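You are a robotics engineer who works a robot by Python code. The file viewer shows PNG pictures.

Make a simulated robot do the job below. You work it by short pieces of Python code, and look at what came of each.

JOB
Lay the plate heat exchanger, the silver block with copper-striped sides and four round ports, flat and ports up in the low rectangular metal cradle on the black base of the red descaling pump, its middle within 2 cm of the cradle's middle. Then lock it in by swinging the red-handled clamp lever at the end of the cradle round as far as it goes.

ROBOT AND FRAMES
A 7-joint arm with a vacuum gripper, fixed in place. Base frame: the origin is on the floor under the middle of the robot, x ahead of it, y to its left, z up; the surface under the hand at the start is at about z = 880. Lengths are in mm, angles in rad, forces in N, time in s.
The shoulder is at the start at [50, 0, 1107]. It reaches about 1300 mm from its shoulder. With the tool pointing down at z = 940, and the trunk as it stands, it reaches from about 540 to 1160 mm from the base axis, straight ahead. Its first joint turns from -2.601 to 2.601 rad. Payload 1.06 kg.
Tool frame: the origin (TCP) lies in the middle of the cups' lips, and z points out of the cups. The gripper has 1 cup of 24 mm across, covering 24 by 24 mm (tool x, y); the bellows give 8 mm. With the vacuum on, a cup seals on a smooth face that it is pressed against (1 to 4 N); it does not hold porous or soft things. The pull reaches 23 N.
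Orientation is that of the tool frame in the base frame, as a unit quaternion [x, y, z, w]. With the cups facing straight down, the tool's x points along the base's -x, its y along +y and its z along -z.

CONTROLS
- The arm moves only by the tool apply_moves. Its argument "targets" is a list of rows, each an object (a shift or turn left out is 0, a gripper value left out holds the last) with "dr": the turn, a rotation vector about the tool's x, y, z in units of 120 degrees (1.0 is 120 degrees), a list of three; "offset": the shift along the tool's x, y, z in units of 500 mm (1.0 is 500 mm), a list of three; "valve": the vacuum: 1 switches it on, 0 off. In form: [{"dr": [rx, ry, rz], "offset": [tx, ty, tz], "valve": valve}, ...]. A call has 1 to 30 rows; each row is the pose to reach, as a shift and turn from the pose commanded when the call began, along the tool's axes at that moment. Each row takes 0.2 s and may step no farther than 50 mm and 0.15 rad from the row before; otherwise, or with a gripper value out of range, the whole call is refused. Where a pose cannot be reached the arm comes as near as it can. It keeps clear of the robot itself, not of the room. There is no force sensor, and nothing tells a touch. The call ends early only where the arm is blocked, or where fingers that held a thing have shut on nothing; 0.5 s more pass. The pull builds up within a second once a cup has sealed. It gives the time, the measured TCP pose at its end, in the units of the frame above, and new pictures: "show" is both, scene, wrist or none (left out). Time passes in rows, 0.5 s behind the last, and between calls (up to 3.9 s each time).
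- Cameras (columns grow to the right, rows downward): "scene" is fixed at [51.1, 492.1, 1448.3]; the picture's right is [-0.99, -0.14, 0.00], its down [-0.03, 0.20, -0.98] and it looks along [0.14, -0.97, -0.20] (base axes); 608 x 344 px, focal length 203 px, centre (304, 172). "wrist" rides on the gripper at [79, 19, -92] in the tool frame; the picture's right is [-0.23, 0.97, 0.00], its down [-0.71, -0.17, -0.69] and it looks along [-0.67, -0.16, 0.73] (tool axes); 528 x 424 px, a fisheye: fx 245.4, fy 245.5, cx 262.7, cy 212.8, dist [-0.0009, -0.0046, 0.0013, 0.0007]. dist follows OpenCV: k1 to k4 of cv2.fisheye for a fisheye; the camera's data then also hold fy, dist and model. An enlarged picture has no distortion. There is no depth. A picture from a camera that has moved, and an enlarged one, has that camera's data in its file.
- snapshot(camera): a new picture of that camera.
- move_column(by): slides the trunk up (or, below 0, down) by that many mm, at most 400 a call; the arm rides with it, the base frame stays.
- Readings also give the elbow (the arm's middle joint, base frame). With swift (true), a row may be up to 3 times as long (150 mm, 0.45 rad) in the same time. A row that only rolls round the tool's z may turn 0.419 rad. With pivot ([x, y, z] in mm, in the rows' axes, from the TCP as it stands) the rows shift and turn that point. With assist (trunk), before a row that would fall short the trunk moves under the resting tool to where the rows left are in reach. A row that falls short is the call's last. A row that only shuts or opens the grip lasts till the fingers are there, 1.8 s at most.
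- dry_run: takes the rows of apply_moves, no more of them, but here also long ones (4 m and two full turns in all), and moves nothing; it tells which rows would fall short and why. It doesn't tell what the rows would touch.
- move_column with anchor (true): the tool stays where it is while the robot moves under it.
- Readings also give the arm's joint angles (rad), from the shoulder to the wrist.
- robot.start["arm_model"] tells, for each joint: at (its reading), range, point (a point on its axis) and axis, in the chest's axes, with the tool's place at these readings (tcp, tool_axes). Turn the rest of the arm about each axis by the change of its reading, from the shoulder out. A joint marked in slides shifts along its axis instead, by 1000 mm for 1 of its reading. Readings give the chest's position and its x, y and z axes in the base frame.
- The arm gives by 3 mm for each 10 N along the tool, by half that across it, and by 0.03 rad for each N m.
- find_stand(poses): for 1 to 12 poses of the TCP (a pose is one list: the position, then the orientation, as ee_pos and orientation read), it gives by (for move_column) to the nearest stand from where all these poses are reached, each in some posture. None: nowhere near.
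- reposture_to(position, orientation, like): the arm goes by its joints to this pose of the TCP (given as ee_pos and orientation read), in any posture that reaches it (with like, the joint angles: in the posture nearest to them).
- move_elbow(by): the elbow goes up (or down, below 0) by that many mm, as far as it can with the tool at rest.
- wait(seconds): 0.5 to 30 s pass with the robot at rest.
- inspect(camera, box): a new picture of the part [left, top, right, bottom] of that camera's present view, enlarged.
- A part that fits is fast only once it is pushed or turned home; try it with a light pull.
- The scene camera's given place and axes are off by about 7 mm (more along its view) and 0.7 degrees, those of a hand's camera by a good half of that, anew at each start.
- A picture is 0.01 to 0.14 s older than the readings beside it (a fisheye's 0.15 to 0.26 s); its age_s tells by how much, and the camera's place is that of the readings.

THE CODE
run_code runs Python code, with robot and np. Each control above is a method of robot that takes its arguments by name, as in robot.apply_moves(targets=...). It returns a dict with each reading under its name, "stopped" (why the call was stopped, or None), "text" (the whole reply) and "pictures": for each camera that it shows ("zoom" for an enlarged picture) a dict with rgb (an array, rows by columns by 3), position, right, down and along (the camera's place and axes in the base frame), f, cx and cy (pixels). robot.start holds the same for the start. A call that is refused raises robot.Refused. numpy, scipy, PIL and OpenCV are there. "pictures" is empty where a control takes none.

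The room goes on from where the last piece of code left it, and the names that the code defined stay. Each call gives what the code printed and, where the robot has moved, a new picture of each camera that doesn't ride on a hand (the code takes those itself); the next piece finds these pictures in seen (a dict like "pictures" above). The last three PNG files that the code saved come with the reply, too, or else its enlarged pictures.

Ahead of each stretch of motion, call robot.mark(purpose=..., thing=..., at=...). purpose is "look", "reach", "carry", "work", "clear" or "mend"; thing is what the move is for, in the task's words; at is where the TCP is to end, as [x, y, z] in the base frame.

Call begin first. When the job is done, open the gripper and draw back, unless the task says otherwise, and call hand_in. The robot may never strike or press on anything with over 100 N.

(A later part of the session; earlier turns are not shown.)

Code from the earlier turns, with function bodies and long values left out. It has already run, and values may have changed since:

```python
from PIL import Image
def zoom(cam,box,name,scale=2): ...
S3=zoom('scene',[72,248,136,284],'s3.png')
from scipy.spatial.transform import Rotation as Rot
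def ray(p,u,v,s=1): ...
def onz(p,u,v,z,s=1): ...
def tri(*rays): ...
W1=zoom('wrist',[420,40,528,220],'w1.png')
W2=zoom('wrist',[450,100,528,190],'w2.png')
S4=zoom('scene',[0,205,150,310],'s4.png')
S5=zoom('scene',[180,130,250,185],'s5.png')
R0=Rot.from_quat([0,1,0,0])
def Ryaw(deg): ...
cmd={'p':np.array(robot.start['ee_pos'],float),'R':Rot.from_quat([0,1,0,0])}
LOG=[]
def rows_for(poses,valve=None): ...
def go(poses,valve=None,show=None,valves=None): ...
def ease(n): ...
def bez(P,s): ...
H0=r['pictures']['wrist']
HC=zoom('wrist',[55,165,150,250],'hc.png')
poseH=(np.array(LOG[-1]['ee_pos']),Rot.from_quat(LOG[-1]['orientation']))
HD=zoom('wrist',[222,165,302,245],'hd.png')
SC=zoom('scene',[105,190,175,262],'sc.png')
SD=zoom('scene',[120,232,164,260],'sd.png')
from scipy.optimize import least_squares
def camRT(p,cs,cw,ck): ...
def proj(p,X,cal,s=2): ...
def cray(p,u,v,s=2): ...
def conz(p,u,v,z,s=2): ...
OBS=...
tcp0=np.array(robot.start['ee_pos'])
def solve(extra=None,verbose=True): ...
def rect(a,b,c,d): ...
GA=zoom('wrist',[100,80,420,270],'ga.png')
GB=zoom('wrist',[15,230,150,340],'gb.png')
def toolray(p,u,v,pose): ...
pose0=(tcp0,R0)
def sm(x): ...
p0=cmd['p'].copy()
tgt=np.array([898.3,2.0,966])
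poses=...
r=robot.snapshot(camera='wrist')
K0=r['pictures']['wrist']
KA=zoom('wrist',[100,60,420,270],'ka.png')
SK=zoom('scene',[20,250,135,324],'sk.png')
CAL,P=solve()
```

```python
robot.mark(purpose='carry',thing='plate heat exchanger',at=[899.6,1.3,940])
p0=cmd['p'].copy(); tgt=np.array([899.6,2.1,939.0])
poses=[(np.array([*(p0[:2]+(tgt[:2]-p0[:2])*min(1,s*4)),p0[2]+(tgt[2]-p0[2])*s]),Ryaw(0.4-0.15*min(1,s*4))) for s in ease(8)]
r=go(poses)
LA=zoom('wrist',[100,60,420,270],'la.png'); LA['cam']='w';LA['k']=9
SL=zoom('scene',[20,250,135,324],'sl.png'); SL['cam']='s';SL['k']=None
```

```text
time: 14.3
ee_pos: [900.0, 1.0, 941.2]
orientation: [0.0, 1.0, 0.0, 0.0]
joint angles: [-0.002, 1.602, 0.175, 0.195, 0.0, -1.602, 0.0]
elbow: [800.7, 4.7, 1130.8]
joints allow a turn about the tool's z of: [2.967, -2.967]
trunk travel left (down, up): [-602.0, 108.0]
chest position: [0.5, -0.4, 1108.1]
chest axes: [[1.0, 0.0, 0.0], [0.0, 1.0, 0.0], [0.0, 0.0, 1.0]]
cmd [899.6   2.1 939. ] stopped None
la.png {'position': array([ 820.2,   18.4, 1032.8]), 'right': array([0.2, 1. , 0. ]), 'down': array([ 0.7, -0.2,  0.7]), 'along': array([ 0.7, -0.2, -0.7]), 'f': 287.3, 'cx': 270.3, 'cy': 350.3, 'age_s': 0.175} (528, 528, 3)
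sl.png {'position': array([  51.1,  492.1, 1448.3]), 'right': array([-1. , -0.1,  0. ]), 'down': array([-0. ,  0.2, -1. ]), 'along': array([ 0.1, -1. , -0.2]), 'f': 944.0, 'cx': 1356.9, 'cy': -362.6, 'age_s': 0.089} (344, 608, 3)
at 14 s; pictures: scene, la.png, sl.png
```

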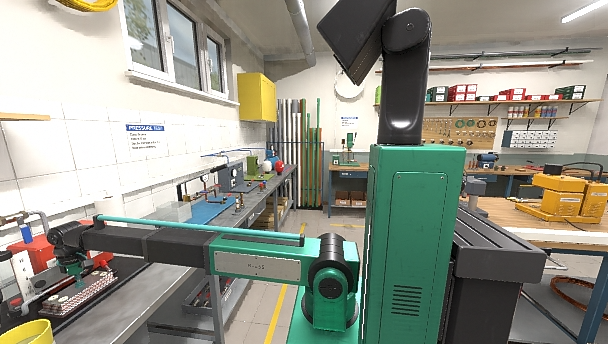

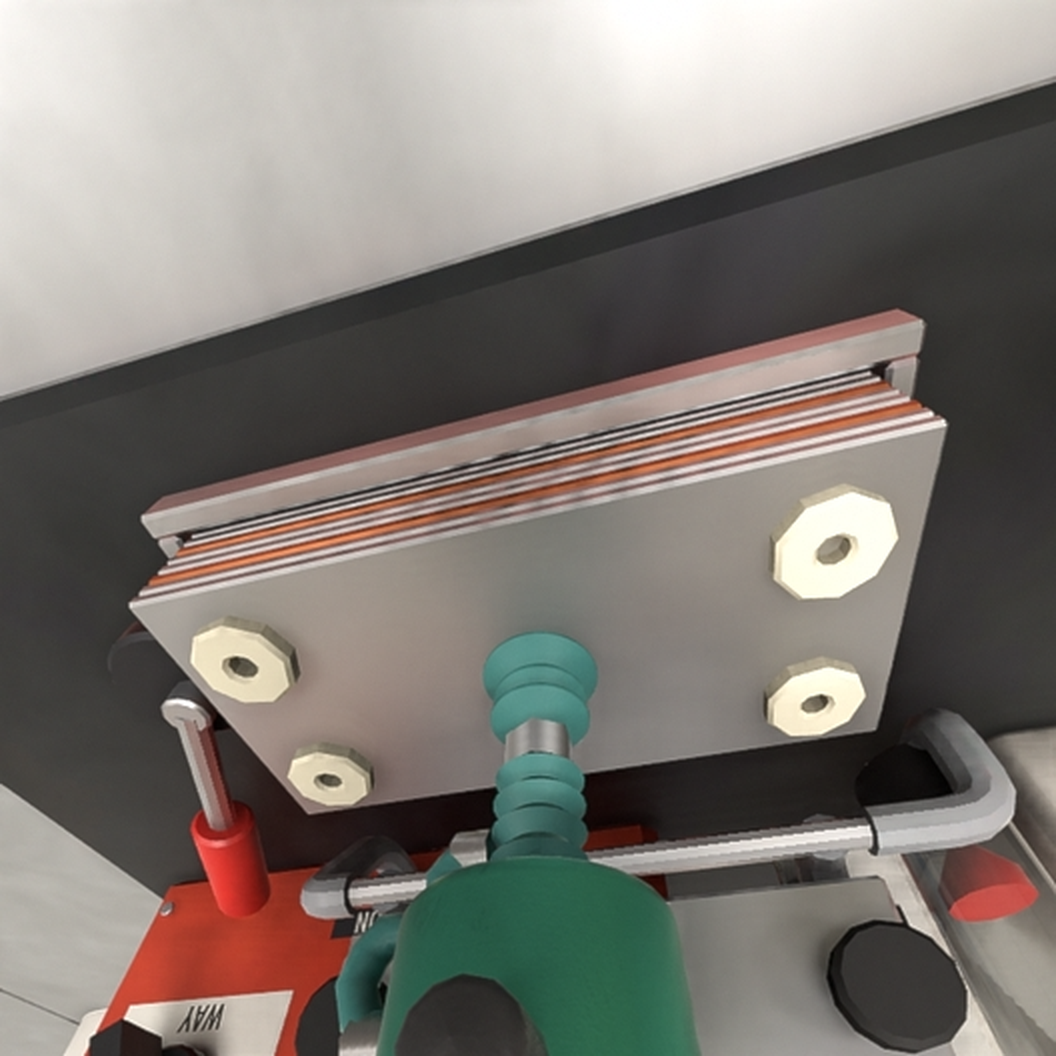

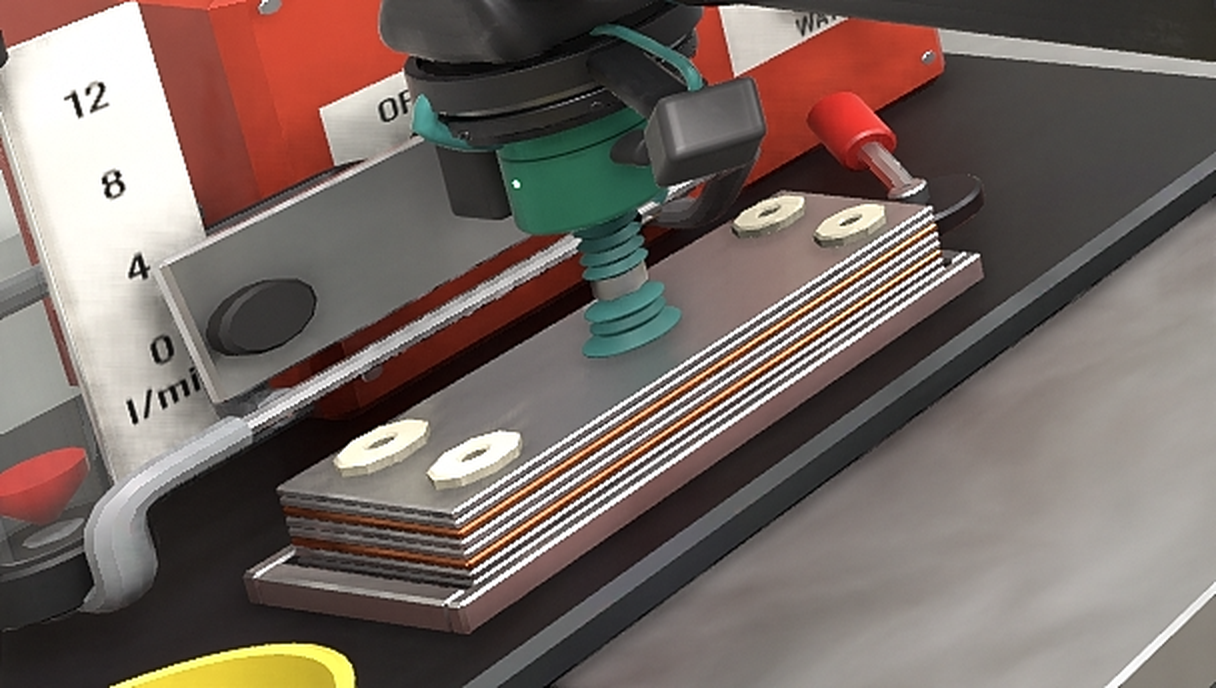

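```python
r=robot.snapshot(camera='wrist'); L0=r['pictures']['wrist']; L0['cam']='w';L0['k']=9
Image.fromarray(L0['rgb']).resize((1056,848),Image.LANCZOS).save('l0.png')
LB=zoom('wrist',[95,175,215,320],'lb.png'); LB['cam']='w';LB['k']=9
SM=zoom('scene',[72,232,136,284],'sm.png'); SM['cam']='s';SM['k']=None
```

```text
lb.png {'position': array([ 820.2,   18.4, 1032.8]), 'right': array([0.2, 1. , 0. ]), 'down': array([ 0.7, -0.2,  0.7]), 'along': array([ 0.7, -0.2, -0.7]), 'f': 700.0, 'cx': 644.7, 'cy': 129.9, 'age_s': 0.175} (528, 528, 3)
sm.png {'position': array([  51.1,  492.1, 1448.3]), 'right': array([-1. , -0.1,  0. ]), 'down': array([-0. ,  0.2, -1. ]), 'along': array([ 0.1, -1. , -0.2]), 'f': 1343.3, 'cx': 1627.1, 'cy': -396.9, 'age_s': 0.089} (344, 608, 3)
at 14 s; pictures: l0.png, lb.png, sm.png
```

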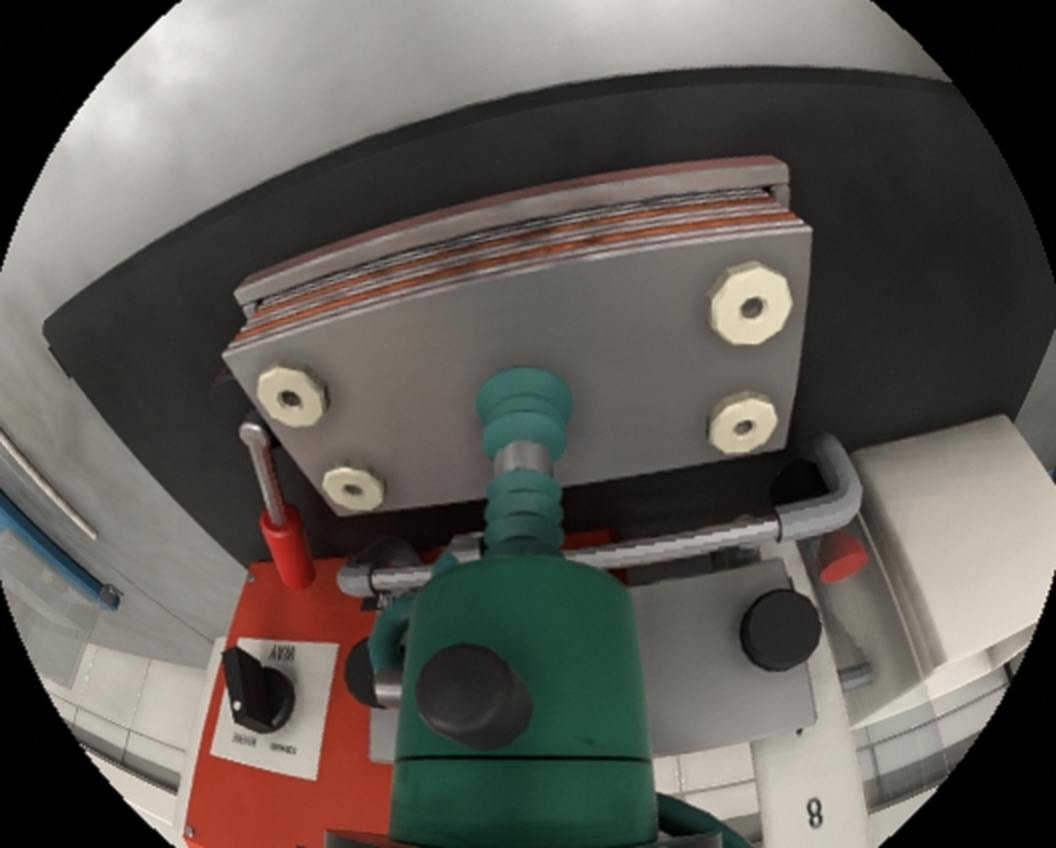

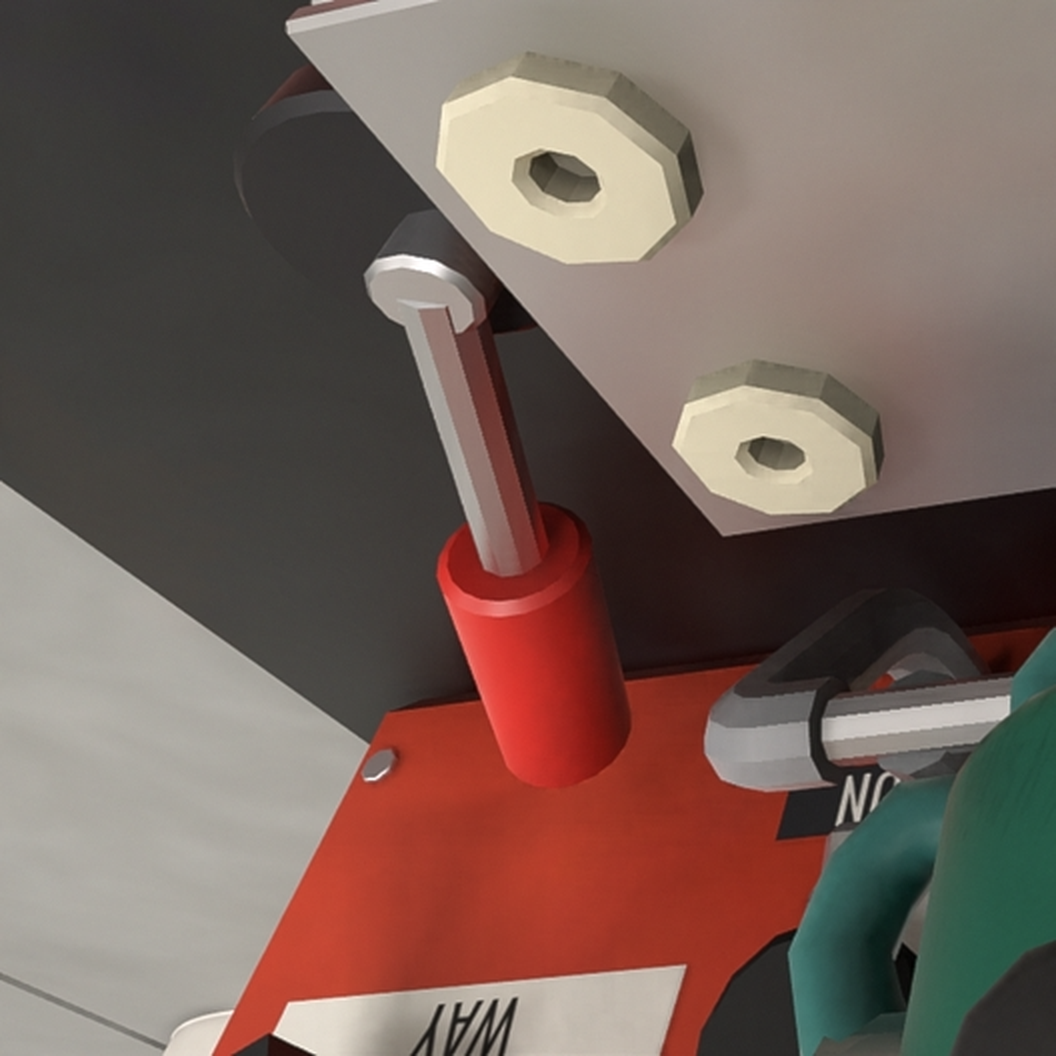

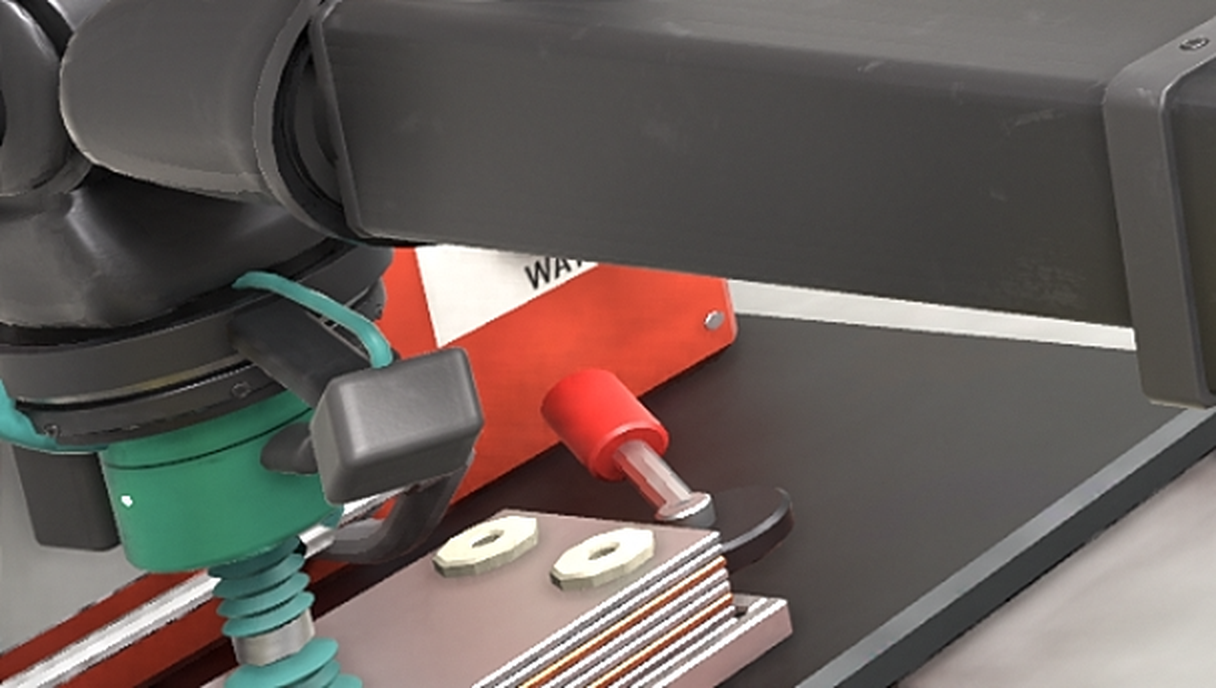

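```python
print('hub',tri(cray(LB,424,297),cray(HC,808,470),cray(S3,716,424),cray(GB,622,127)))
print('hs',tri(cray(LB,516,553),cray(HC,490,484),cray(S3,637,345),cray(GB,470,129)))
print('he',tri(cray(LB,565,735),cray(HC,190,498),cray(S3,568,272),cray(GB,335,134),cray(W2,553,1002)))
print('hose start',tri(cray(LB,835,730),cray(HC,660,808),cray(S3,318,378)))
print('hose bend1',tri(cray(LB,755,740),cray(HC,592,745),cray(S3,385,350),cray(GB,535,250)))
print('hose bend2',tri(cray(LB,895,630),cray(HC,605,685),cray(S3,295,475),cray(GB,552,180)))
print('hose end',tri(cray(HC,505,722),cray(GB,520,185)))
print('knob tip',tri(cray(L0,229,650),cray(S4,703,288),cray(H0,72,429),cray(W1,604,966)))
print('knob dot',tri(cray(L0,237,705),cray(H0,68,479),cray(S4,672,262),cray(W1,668,979)))
for z in (919,921,923):
    pts=np.array([conz(HC,u,v,z) for u,v in [(710,368),(735,335),(790,331),(850,350),(905,392),(940,435),(938,478),(895,498),(720,418)]])
    s=least_squares(lambda c:np.linalg.norm(pts[:,:2]-c[:2],axis=1)-c[2],[899,-98,20]); 
    pts=np.array([conz(S3,u,v,z) for u,v in [(645,490),(690,502),(760,485),(830,452),(862,418),(830,398),(780,402)]])
    s2=least_squares(lambda c:np.linalg.norm(pts[:,:2]-c[:2],axis=1)-c[2],[899,-98,20]); print(z,s.x,s2.x)
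o,d=cray(LB,438,575); print('handle r',np.linalg.norm(np.cross(P['hs']-o,d)))
poseL=(np.array(LOG[-1]['ee_pos']),Rot.from_quat(LOG[-1]['orientation']))
# radii of the hand from silhouettes
for nm,uv in dict(body=(662,470),fl=(443,350),fl2=(683,340),wr=(422,305),wr2=(380,150),cup=(660,610),bel=(648,584),nut=(632,570),up=(634,548)).items():
    o,d=toolray(SC,*uv,poseH); t=-(o[:2]@d[:2])/(d[:2]@d[:2]); x=o+t*d; print(nm,np.linalg.norm(x[:2]).round(1),x[2].round(1))
```

```text
hub (array([899.1, -92.3, 930.4]), [1.5, 0.3, 0.1, 1.3])
hs (array([ 945.6, -114.1,  928.6]), [0.3, 0.4, 0.3, 0.5])
he (array([ 987. , -134.1,  929.1]), [1.1, 0.8, 1.3, 1.0, 1.8])
hose start (array([952.9, -65.9, 955.1]), [0.6, 0.3, 0.2])
hose bend1 (array([953.5, -77.3, 953. ]), [2.1, 2.5, 0.4, 1.8])
hose bend2 (array([980.3, -76.9, 923.8]), [1.0, 0.9, 1.5, 1.0])
hose end (array([1012.8,  -77.8,  919.7]), [0.5, 0.5])
knob tip (array([ 984.6, -159.8,  973.8]), [1.8, 0.9, 1.3, 2.1])
knob dot (array([ 981.5, -143.8, 1000.9]), [0.6, 0.6, 0.1, 0.8])
919 [900.6 -94.   16.5] [901.5 -99.7  16.3]
921 [898.4 -94.5  16.3] [898.4 -97.5  16.3]
923 [896.3 -95.1  16.1] [895.3 -95.2  16.2]
handle r 9.301812648005292
body 19.6 -56.5
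fl 34.2 -123.3
fl2 31.7 -105.8
wr 37.4 -141.4
wr2 40.6 -199.6
cup 12.3 -0.8
bel 10.1 -12.7
nut 6.2 -20.2
up 7.9 -28.7
at 14 s; pictures: none, as the robot has not moved
```

```python
PIV=np.array([899.1,-92.3]); TH0=-25.3
def sd_cyl(X,r,z0,z1):
    a=np.hypot(X[:,0],X[:,1])-r; b=np.abs(X[:,2]-(z0+z1)/2)-abs(z1-z0)/2
    return np.minimum(np.maximum(a,b),0)+np.hypot(np.maximum(a,0),np.maximum(b,0))
def sd_box(X,lo,hi):
    lo=np.array(lo);hi=np.array(hi);q=np.abs(X-(lo+hi)/2)-(hi-lo)/2
    return np.linalg.norm(np.maximum(q,0),axis=1)+np.minimum(q.max(1),0)
def sd_cap(X,a,b,r):
    a=np.array(a,float);b=np.array(b,float);t=np.clip((X-a)@(b-a)/((b-a)@(b-a)),0,1)
    return np.linalg.norm(X-a-t[:,None]*(b-a),axis=1)-r
def sd_cup(X): return np.min([sd_cyl(X,12.3,0,-4),sd_cyl(X,10.2,0,-15),sd_cyl(X,8.2,0,-52)],0)
def sd_hand(X): return np.min([sd_cyl(X,21,-50,-100),sd_cyl(X,34,-95,-128),sd_cyl(X,42,-128,-230),sd_box(X,[-42,-18,-91],[-18,18,-53]),
   sd_cap(X,[86,21,-101],[86,21,-102],24),sd_cap(X,[30,8,-115],[80,20,-105],11),sd_cap(X,[20,5,-80],[38,8,-80],7),sd_cap(X,[0,-26,-55],[0,-30,-90],6),sd_cap(X,[0,36,-100],[0,38,-125],5)],0)
def seg(a,b,n=12): return np.linspace(a,b,n)
def grid(xs,ys,zs): return np.array(np.meshgrid(xs,ys,zs)).reshape(3,-1).T.astype(float)
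ENV={
 'hose':(np.vstack([seg([952,70,955],[952,-75,955],40),seg([953,-77,954],[980,-77,924]),seg([980,-77,924],[1010,-77,921])]),6.5),
 'pump':(grid([1008],np.arange(-200,20,6),np.arange(905,1082,6)),0),
 'knob':(np.vstack([seg([x,-142,1003],[x,-159,974]) for x in (986,995,1003)]+[np.array([[1000,-148+14*np.cos(a),993+14*np.sin(a)] for a in np.linspace(0,6.28,16)])]),6),
 'plate':(np.vstack([seg([956,y,962],[967,y,1016]) for y in np.arange(-65,70,8)]+[seg([948,-65,990],[975,-65,987]),seg([948,-57,995],[975,-57,995])]),3),
 'exch':(grid(np.arange(863,937,6),np.arange(-75,75,6),[925,943]),0),
 'floor':(grid(np.arange(760,1010,8),np.arange(-260,0,8),[901]),0),
 'hub':(np.array([[899,-92,925.]]),8),
}
SW=(np.array([[952+r*np.cos(a),y,955+r*np.sin(a)] for a in np.radians(np.arange(75,181,10)) for r in (20,35,50,63) for y in (-65,-50,-30)]),3)
def lever_pts(th):
    u=np.array([np.cos(np.radians(th)),np.sin(np.radians(th))])
    return np.array([[*(PIV+r*u),928.7] for r in np.arange(53,98,2)]),9.3
def clear(p,R,env):
    out={}
    for n,(X,r) in env.items():
        T=R.inv().apply(X-p); out[n]=(sd_cup(T).min()-r,sd_hand(T).min()-r)
    return out
def Rlean(lean,az,yaw):
    ax=np.array([-np.sin(np.radians(az)),np.cos(np.radians(az)),0])
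    return Rot.from_rotvec(ax*np.radians(lean))*Ryaw(yaw)
def cuppose(th,r,off,R,dep=9):
    t=np.radians(th); u=np.array([np.cos(t),np.sin(t)]); n=np.array([-u[1],u[0]])
    c=np.array([*(PIV+r*u+off*n),928.7]); return c+R.apply([0,0,dep]),R
best=[]
for lean in (20,25,30,35,40):
  for az in (160,170,180,190,200):
    for yaw in (0,15,30,45,60):
        R=Rlean(lean,az,yaw); m=[]
        for th,rr,off in [(TH0,75,26),(TH0,74,19.5),(-32,72,19.5),(-40,70,19.5),(-48,70,19.5),(-56,70,19.5),(-65,70,19.5)]:
            env=dict(ENV); 
            if th<TH0: env['sw']=SW
            c=clear(*cuppose(th,rr,off,R),env); k=min(c,key=lambda n:c[n][1]); m.append((round(c[k][1],1),k,th))
        best.append((min(m),lean,az,yaw))
best.sort(reverse=True)
for b in best[:14]: print(b)
for L in (20,25,30): print([b for b in best if b[1]==L][:3])
```

```text
((np.float64(9.0), 'plate', -25.3), 40, 200, 30)
((np.float64(7.4), 'knob', -40), 40, 200, 15)
((np.float64(7.3), 'plate', -25.3), 35, 200, 30)
((np.float64(6.7), 'plate', -25.3), 30, 200, 30)
((np.float64(4.9), 'knob', -40), 35, 200, 15)
((np.float64(4.5), 'hose', -25.3), 35, 190, 15)
((np.float64(4.4), 'hose', -25.3), 40, 190, 15)
((np.float64(4.3), 'knob', -48), 30, 190, 15)
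((np.float64(4.0), 'knob', -48), 25, 200, 30)
((np.float64(3.2), 'pump', -25.3), 20, 190, 30)
((np.float64(3.0), 'plate', -25.3), 40, 190, 30)
((np.float64(3.0), 'plate', -25.3), 25, 190, 30)
((np.float64(2.9), 'hose', -25.3), 25, 180, 15)
((np.float64(2.8), 'plate', -25.3), 40, 200, 45)
[((np.float64(3.2), 'pump', -25.3), 20, 190, 30), ((np.float64(1.7), 'knob', -56), 20, 200, 30), ((np.float64(1.5), 'plate', -25.3), 20, 180, 30)]
[((np.float64(4.0), 'knob', -48), 25, 200, 30), ((np.float64(3.0), 'plate', -25.3), 25, 190, 30), ((np.float64(2.9), 'hose', -25.3), 25, 180, 15)]
[((np.float64(6.7), 'plate', -25.3), 30, 200, 30), ((np.float64(4.3), 'knob', -48), 30, 190, 15), ((np.float64(2.1), 'knob', -40), 30, 190, 0)]
at 14 s; pictures: none, as the robot has not moved
```

```python
from scipy.optimize import brentq
def gap(p,R,th):
    X,r=lever_pts(th); return sd_cup(R.inv().apply(X-p)).min()-r
def off_for(th,r,R,g=0,dep=9): return brentq(lambda o:gap(*cuppose(th,r,o,R,dep),th)-g,8,50)
best=[]
for lean in (25,30,35,40):
  for az in (195,205,215,225):
    for yaw in (20,30,40,50):
      for r0 in (72,78):
        R=Rlean(lean,az,yaw); m=[]
        for th,rr,g in [(TH0,r0,5),(TH0,r0,0),(-32,r0-2,0),(-40,70,0),(-48,68,0),(-56,68,0),(-65,68,0)]:
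            env=dict(ENV); 
            if th<TH0: env['sw']=SW
            c=clear(*cuppose(th,rr,off_for(th,rr,R,g),R),env); k=min(c,key=lambda n:c[n][1]); m.append((round(float(c[k][1]),1),k,th))
            if g: cc=round(float(min(v[0] for v in c.values())),1)
        best.append((min(min(m)[0],cc+4),min(m),cc,lean,az,yaw,r0))
best.sort(reverse=True)
for b in best[:16]: print(b)
```

```text
(8.5, (8.6, 'knob', -40), 4.5, 35, 205, 30, 78)
(7.7, (9.7, 'knob', -32), 3.7, 40, 205, 30, 78)
(7.7, (8.4, 'plate', -25.3), 3.7, 40, 205, 40, 78)
(7.3, (7.3, 'knob', -25.3), 3.8, 35, 215, 40, 78)
(7.2, (7.2, 'hose', -25.3), 5.2, 35, 195, 20, 78)
(7.0, (7.0, 'hose', -25.3), 5.0, 40, 195, 30, 78)
(7.0, (7.0, 'hose', -25.3), 5.0, 40, 195, 20, 78)
(6.9, (6.9, 'plate', -25.3), 4.5, 35, 205, 40, 78)
(6.8, (6.8, 'plate', -25.3), 5.6, 30, 195, 30, 78)
(6.6, (6.6, 'hose', -25.3), 2.7, 35, 195, 20, 72)
(6.4, (6.9, 'hose', -25.3), 2.4, 40, 195, 20, 72)
(6.3, (8.8, 'knob', -32), 2.3, 40, 215, 40, 78)
(6.3, (8.2, 'knob', -32), 2.3, 40, 215, 50, 78)
(6.3, (6.3, 'knob', -48), 4.8, 30, 205, 30, 78)
(6.3, (6.3, 'knob', -48), 2.3, 30, 205, 30, 72)
(6.2, (6.2, 'plate', -25.3), 5.2, 35, 195, 30, 78)
at 14 s; pictures: none, as the robot has not moved
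```

```python
RL=Rlean(35,202,30)
pin,_=cuppose(TH0,78,off_for(TH0,78,RL,4),RL)
ppre=pin+np.array([-20,-3,34])
print(pin,ppre)
p0=cmd['p'].copy()
N=16
posesA=[]
for s,t in zip(ease(N),np.arange(1,N+1)/N):
    w=sm((t-0.2)/0.7)
    posesA.append((bez([p0,p0+[0,0,65],[880,-60,1000],[925,-112,1005],ppre],s),Rlean(35*w,202,0.25+29.75*w)))
def report(poses,th=None,sw=False):
    for i,(p,R) in enumerate(poses):
        env=dict(ENV); env['lever']=lever_pts(TH0 if th is None else th[i])
        if sw: env['sw']=SW
        c=clear(p,R,env); k0=min(c,key=lambda n:c[n][0]); k1=min(c,key=lambda n:c[n][1])
        print(i,p,'cup',k0,round(c[k0][0],1),'hand',k1,round(c[k1][1],1))
report(posesA)
print(max((a[1].inv()*b[1]).magnitude() for a,b in zip(posesA[:-1],posesA[1:])))
report([(ppre+(pin-ppre)*s,RL) for s in np.linspace(0,1,9)])
print(robot.dry_run(targets=rows_for(posesA+[(pin,RL)]))['text'])
```

```text
[ 985.1 -101.1  921.3] [ 965.1 -104.1  955.3]
0 [899.6   2.1 941.9] cup exch -1.1 hand plate 17.6
1 [899.4   1.4 949.4] cup exch 6.4 hand plate 19.4
2 [898.9  -0.8 959.7] cup exch 16.7 hand plate 21.9
3 [897.9  -5.9 970.6] cup exch 27.5 hand plate 25.5
4 [897.  -14.4 980.5] cup exch 37.0 hand plate 32.0
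5 [897.  -26.3 988.3] cup exch 44.1 hand plate 39.4
6 [898.6 -40.7 993.4] cup plate 36.8 hand plate 45.4
7 [902.7 -56.3 995.6] cup plate 30.5 hand plate 48.8
8 [909.5 -71.5 995.1] cup plate 25.8 hand plate 51.2
9 [918.7 -84.6 992. ] cup plate 21.9 hand plate 50.6
10 [929.3 -94.6 986.5] cup plate 20.6 hand plate 46.6
11 [ 940.3 -101.   979.3] cup plate 23.1 hand plate 39.6
12 [ 950.3 -104.1  971.1] cup hose 17.8 hand plate 31.5
13 [ 958.2 -104.8  963.3] cup hose 12.3 hand plate 23.9
14 [ 963.3 -104.4  957.5] cup hose 10.8 hand plate 18.4
15 [ 965.1 -104.1  955.3] cup hose 10.4 hand plate 16.6
0.10676795138221504
0 [ 965.1 -104.1  955.3] cup hose 10.4 hand plate 16.6
1 [ 967.6 -103.7  951.1] cup lever 8.9 hand plate 14.5
2 [ 970.1 -103.3  946.8] cup lever 6.2 hand plate 13.2
3 [ 972.6 -102.9  942.6] cup lever 4.3 hand plate 12.5
4 [ 975.1 -102.6  938.3] cup lever 3.5 hand plate 12.4
5 [ 977.6 -102.2  934.1] cup lever 3.0 hand plate 12.9
6 [ 980.1 -101.8  929.8] cup lever 3.9 hand plate 13.5
7 [ 982.6 -101.4  925.6] cup lever 3.6 hand plate 11.6
8 [ 985.1 -101.1  921.3] cup lever 4.0 hand plate 10.8
every row is in reach
at 14 s; pictures: scene
```

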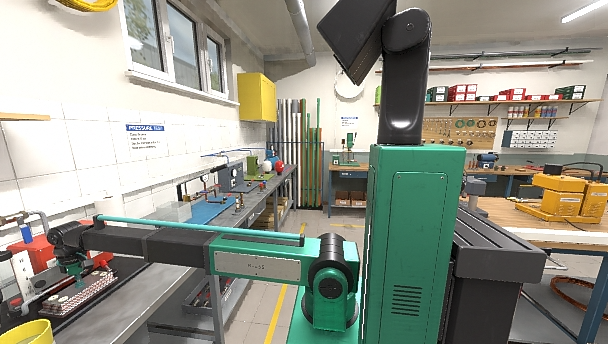

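```python
robot.mark(purpose='clear',thing='plate heat exchanger',at=[899.6,1.3,940])
r=go([(cmd['p'].copy(),cmd['R'])],valve=0)
if r['time']-LOG[-2]['time']<1.0: robot.wait(seconds=0.5)
robot.mark(purpose='reach',thing='red-handled clamp lever',at=pin.round(1).tolist())
BIAS=np.array([0,0.8,0])
r=go([(p+BIAS*(i+1)/N,R) for i,(p,R) in enumerate(posesA)])
poseM=(np.array(r['ee_pos']),Rot.from_quat(r['orientation']))
r=robot.snapshot(camera='wrist'); M0=r['pictures']['wrist']; M0['cam']='w';M0['k']=9
Image.fromarray(M0['rgb']).resize((1056,848),Image.LANCZOS).save('m0.png')
MA=zoom('wrist',[170,90,350,270],'ma.png'); MA['cam']='w';MA['k']=9
SN=zoom('scene',[20,235,150,324],'sn.png'); SN['cam']='s';SN['k']=None
for n in ('hub','hs','scr','lab'): print(n,proj(M0,P[n],CAL),proj(MA,P[n],CAL))
```

```text
time: 15.1
ee_pos: [900.1, 1.2, 938.5]
orientation: [0.0, 1.0, 0.0, 0.0]
joint angles: [-0.002, 1.599, 0.175, 0.195, 0.0, -1.599, 0.0]
elbow: [799.8, 2.4, 1129.7]
joints allow a turn about the tool's z of: [2.967, -2.967]
trunk travel left (down, up): [-602.0, 108.0]
chest position: [0.5, -0.4, 1107.9]
chest axes: [[1.0, 0.0, 0.0001], [0.0, 1.0, 0.0], [-0.0001, 0.0, 1.0]]
cmd [899.6   2.1 939. ] stopped None
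time: 19.1
ee_pos: [965.9, -103.8, 955.2]
orientation: [-0.245, 0.921, 0.038, 0.3]
joint angles: [0.178, 1.576, 0.162, 0.182, 0.36, -1.068, -0.791]
elbow: [762.6, -130.5, 1114.4]
joints allow a turn about the tool's z of: [3.665, -2.094]
trunk travel left (down, up): [-602.0, 108.0]
chest position: [0.6, -0.4, 1107.9]
chest axes: [[1.0, 0.0, 0.0], [0.0, 1.0, 0.0], [0.0, 0.0, 1.0]]
cmd [ 965.1 -103.3  955.3] stopped None
ma.png {'position': array([ 850.4, -143.6,  982.6]), 'right': array([-0.3,  1. ,  0.1]), 'down': array([0.2, 0. , 1. ]), 'along': array([ 0.9,  0.3, -0.2]), 'f': 624.4, 'cx': 272.6, 'cy': 366.6, 'age_s': 0.192} (528, 528, 3)
sn.png {'position': array([  51.1,  492.1, 1448.3]), 'right': array([-1. , -0.1,  0. ]), 'down': array([-0. ,  0.2, -1. ]), 'along': array([ 0.1, -1. , -0.2]), 'f': 784.9, 'cx': 1150.5, 'cy': -243.5, 'age_s': 0.073} (344, 608, 3)
hub [704.1 176. ] [1069.8   -1.7]
hs [510.2 276.3] [504.5 340.2]
scr [253.  330.8] [-242.6  458.4]
lab [460.6 444. ] [378.5 779.4]
at 19 s; pictures: scene, m0.png, ma.png, sn.png
```

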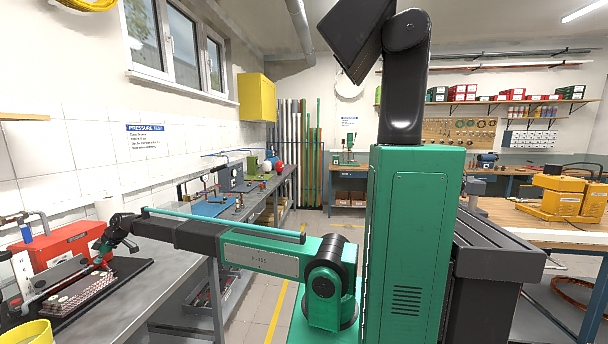

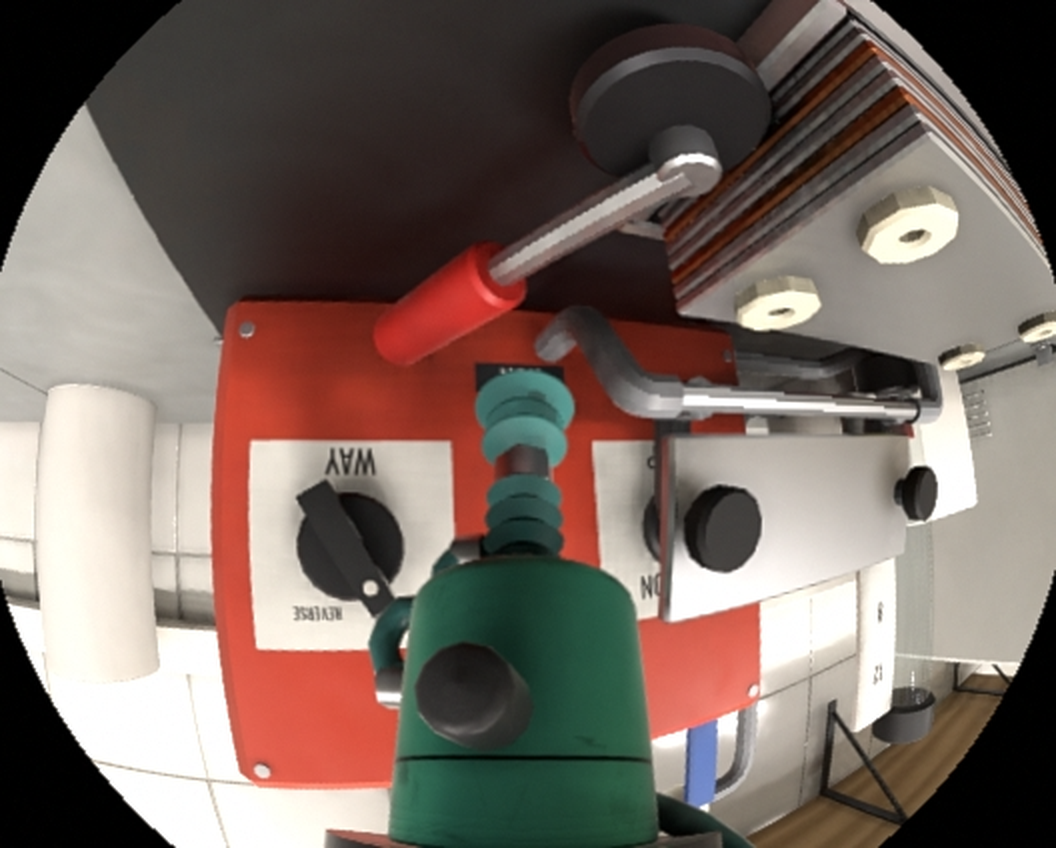

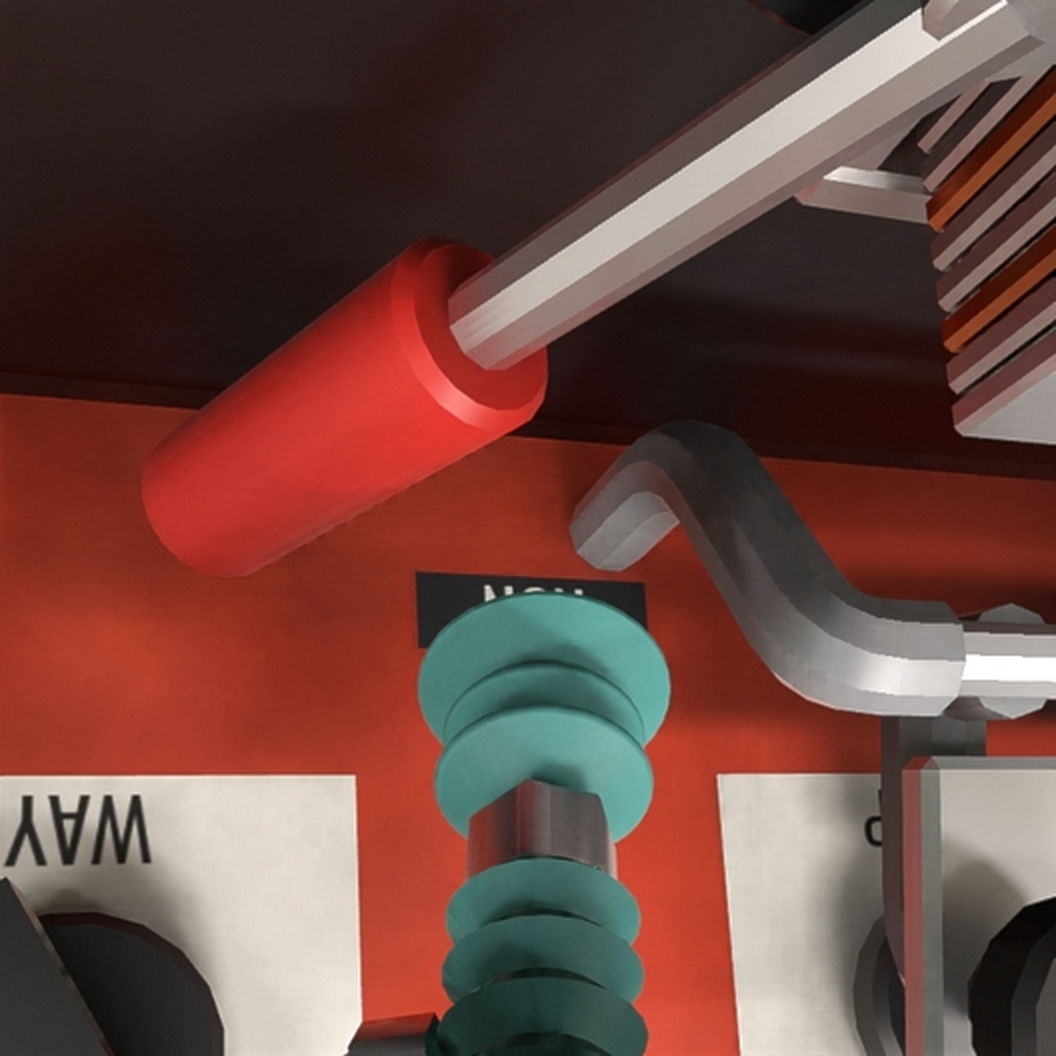

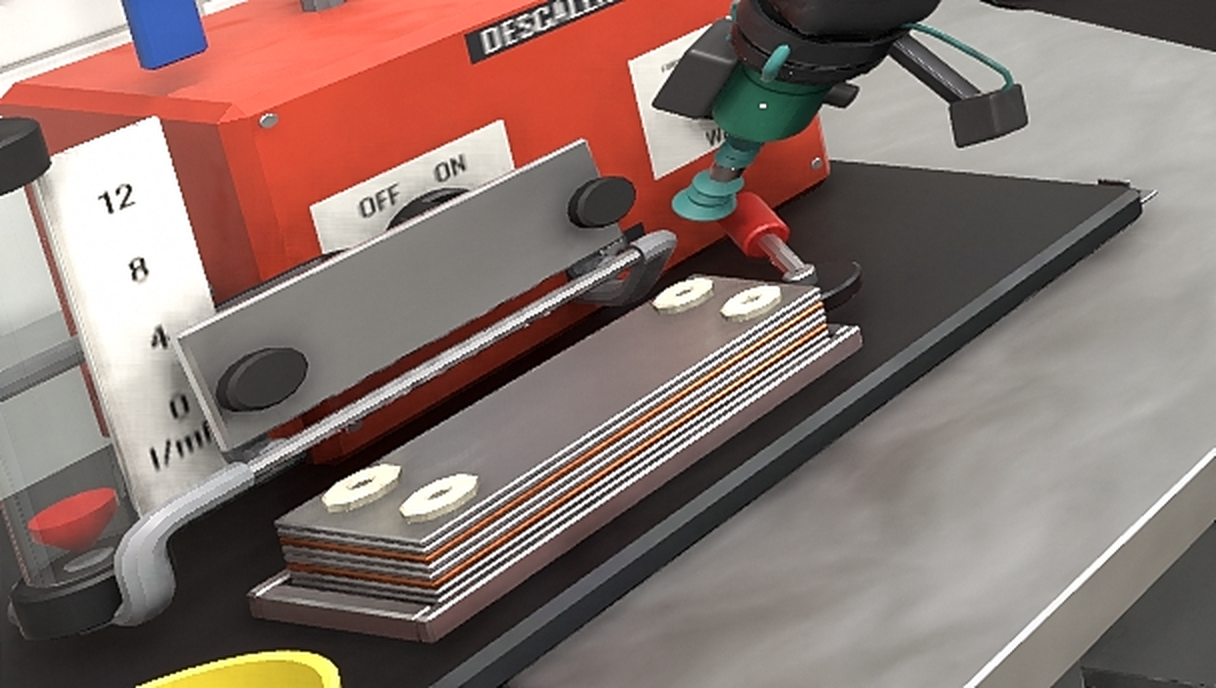

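```python
MB=zoom('wrist',[275,0,405,120],'mb.png'); MB['cam']='w';MB['k']=4
M0['k']=4;MA['k']=4
NK=5
OBS['hub'].append((M0,690,172)); OBS['hs'].append((MA,485,328)); OBS['scr'].append((M0,247,330)); OBS['lab'].append((MA,355,775)); OBS['scr2'].append((M0,753,691))
ob=[(n,o) for n in OBS for o in OBS[n] if o[0]['k']==4]
def f(c): 
    cal=(CAL[0],CAL[1],np.vstack([CAL[2][:4],c]))
    return np.concatenate([proj(p,P[n],cal)-[u,v] for n,(p,u,v) in ob]+[c/[2,2,2,4,4,4]])
s=least_squares(f,np.zeros(6)); print(s.x,s.fun)
CAL=(CAL[0],CAL[1],np.vstack([CAL[2][:4],s.x]))
o,d=cray(MA,544,688); X=o+d*np.linalg.norm(poseH[0]-camRT(HD,*CAL)[0]); print('cup in map',X,'meas',poseM[0],'cmd',cmd['p'])
print('knob',tri(cray(M0,370,588),cray(L0,237,705),cray(H0,68,479)))
for uv in [(312,488),(380,610)]:
    o,d=cray(M0,*uv); print(o+d*(982-o[0])/d[0])
```

```text
mb.png {'position': array([ 850.4, -143.6,  982.6]), 'right': array([-0.3,  1. ,  0.1]), 'down': array([0.2, 0. , 1. ]), 'along': array([ 0.9,  0.3, -0.2]), 'f': 507.2, 'cx': 6.4, 'cy': 729.5, 'age_s': 0.192} (528, 528, 3)
[ 0.9  2.4 -0.4 11.5 11.1 -3.6] [ 2.5 -1.  -2.9  1.4  0.2 -1.9 -0.3 -0.6  2.5 -0.8  0.5  1.2 -0.2  2.9
  2.8 -0.9]
cup in map [ 963.  -104.   956.7] meas [ 965.9 -103.8  955.2] cmd [ 965.1 -103.3  955.3]
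knob (array([ 980.2, -143.4, 1001. ]), [0.1, 0.1, 0.1])
[ 982.  -158.4  974.8]
[ 982.  -141.1 1007.4]
at 19 s; pictures: mb.png
```

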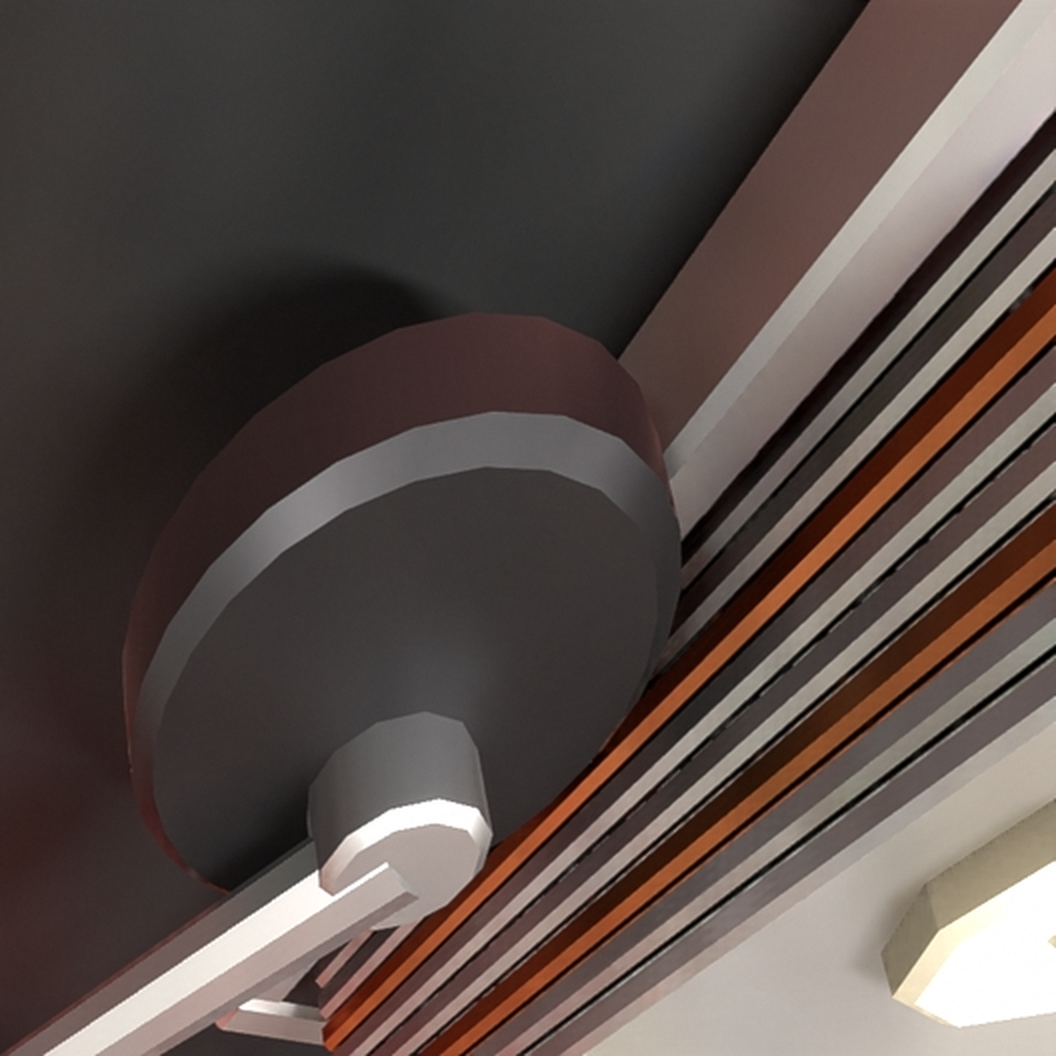

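```python
def circ(pts,c0=[899,-95,10]):
    s=least_squares(lambda c:np.linalg.norm(pts[:,:2]-c[:2],axis=1)-c[2],c0); return s.x
print('hub top',circ(np.array([conz(MB,u,v,930) for u,v in [(321,870),(360,825),(400,803),(440,798),(475,810),(492,835),(485,868),(455,900)]])))
for z in (920,921,922,923):
    print(z,'hub foot',circ(np.array([conz(MB,u,v,z) for u,v in [(308,810),(320,775),(352,740),(390,718),(427,712),(462,722),(480,748)]])),
     'cam',circ(np.array([conz(MB,u,v,z) for u,v in [(487,467),(550,468),(602,490),(641,530),(657,590),(420,481),(350,510),(285,550),(190,655),(155,770)]])))
print('exch end',conz(MB,600,1040,939),conz(MB,1050,700,939),conz(M0,678,313,939),conz(M0,928,131,939))
ENV['knob']=(np.vstack([seg([x,-141,1007],[x,-159,974]) for x in (986,995,1003)]+[np.array([[1000,-148+14*np.cos(a),993+14*np.sin(a)] for a in np.linspace(0,6.28,16)])]),6)
def swingpose(th,g=0):
    w=sm((-th-60)/70)      # straighten once past the knob
    R=Rlean(35*(1-w),202,30-30*w)
    r=78-10*sm((-th+TH0+3)/22)+6*sm((-th-70)/40)
    return cuppose(th,r,off_for(th,r,R,g),R)
ths=[TH0,-29,-34,-40,-47,-54,-61,-68,-74,-78,-80]
posesB=[(ppre+(pin-ppre)*s,RL) for s in (0.1,0.33,0.6,0.84,1.0)]
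posesC=[swingpose(t) for t in ths]
report(posesC,ths,True)
ths2=list(range(-85,-181,-10)); report([swingpose(t) for t in ths2],ths2,True)
```

```text
hub top [900.7 -91.8   6.3]
920 hub foot [902.6 -89.5   6.4] cam [899.  -92.8  17.4]
921 hub foot [901.8 -90.3   6.3] cam [898.3 -93.5  17.2]
922 hub foot [901.1 -91.1   6.2] cam [897.5 -94.2  16.9]
923 hub foot [900.3 -91.9   6.1] cam [896.8 -95.   16.7]
exch end [903.7 -71.4 939. ] [873.5 -72.7 939. ] [935.9 -72.9 939. ] [863.  -72.8 939. ]
0 [ 982.9 -104.5  921.3] cup lever 0.0 hand plate 13.9
1 [ 980.4 -108.7  921.3] cup lever 0.0 hand knob 13.3
2 [ 975.8 -113.4  921.3] cup lever 0.0 hand knob 11.9
3 [ 970.3 -118.5  921.3] cup lever -0.0 hand knob 11.8
4 [ 965.7 -125.7  921.3] cup lever 0.0 hand knob 11.0
5 [ 961.  -133.   921.3] cup lever 0.0 hand knob 11.0
6 [ 955.5 -139.5  921.3] cup lever 0.0 hand knob 14.8
7 [ 948.7 -145.6  921.2] cup lever -0.0 hand lever 20.0
8 [ 942.5 -150.3  921. ] cup lever -0.0 hand lever 20.0
9 [ 938.1 -153.4  920.8] cup lever 0.0 hand lever 20.3
10 [ 935.8 -154.9  920.8] cup lever -0.0 hand lever 20.5
0 [ 929.5 -158.7  920.5] cup lever 0.0 hand lever 21.4
1 [ 915.5 -164.9  920.1] cup lever -0.0 hand lever 24.1
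2 [ 900.5 -168.   919.8] cup lever 0.0 hand lever 27.4
3 [ 886.1 -167.4  919.7] cup lever 0.0 hand lever 30.1
4 [ 873.2 -164.4  919.7] cup lever 0.0 hand lever 31.5
5 [ 861.  -158.9  919.7] cup lever -0.0 hand lever 31.7
6 [ 850.  -151.2  919.7] cup lever -0.0 hand lever 31.7
7 [ 840.5 -141.8  919.7] cup lever 0.0 hand lever 31.7
8 [ 832.8 -130.9  919.7] cup lever -0.0 hand lever 31.7
9 [ 827.1 -118.8  919.7] cup lever -0.0 hand lever 31.7
at 19 s; pictures: none, as the robot has not moved
```

```python
BIAS=np.array([0.5,0.4,-0.3])
ths=[-26.5,-31,-37,-44,-52,-60,-68,-76,-84,-91,-97,-100]
posesC=[swingpose(t) for t in ths]
allp=[(p+BIAS,R) for p,R in posesB+posesC]
print(max((a[1].inv()*b[1]).magnitude() for a,b in zip(allp[:-1],allp[1:])))
robot.mark(purpose='work',thing='red-handled clamp lever',at=swingpose(-155)[0].round(1).tolist())
r=go(allp)
def look(tag):
    r=robot.snapshot(camera='wrist'); p=r['pictures']['wrist']; p['cam']='w';p['k']=9
    Image.fromarray(p['rgb']).resize((1056,848),Image.LANCZOS).save(tag+'_w.png')
    q=zoom('scene',[20,235,170,324],tag+'_s.png'); q['cam']='s';q['k']=None
    return p,q
N0,SO=look('n')
```

```text
0.11472431297120536
time: 23.0
ee_pos: [912.1, -166.4, 919.2]
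orientation: [-0.101, 0.988, 0.033, 0.116]
joint angles: [0.222, 1.571, 0.171, 0.188, 0.14, -1.372, -0.44]
elbow: [771.5, -162.1, 1107.8]
joints allow a turn about the tool's z of: [3.316, -2.443]
trunk travel left (down, up): [-602.0, 108.0]
chest position: [0.0, 0.3, 1107.5]
chest axes: [[1.0, 0.0003, -0.0004], [-0.0003, 1.0, -0.0003], [0.0004, 0.0003, 1.0]]
cmd [ 908.5 -166.5  919.7] stopped None
n_s.png {'position': array([  51.1,  492.1, 1448.3]), 'right': array([-1. , -0.1,  0. ]), 'down': array([-0. ,  0.2, -1. ]), 'along': array([ 0.1, -1. , -0.2]), 'f': 784.9, 'cx': 1111.8, 'cy': -243.5, 'age_s': 0.11} (344, 608, 3)
at 23 s; pictures: scene, n_w.png, n_s.png
```

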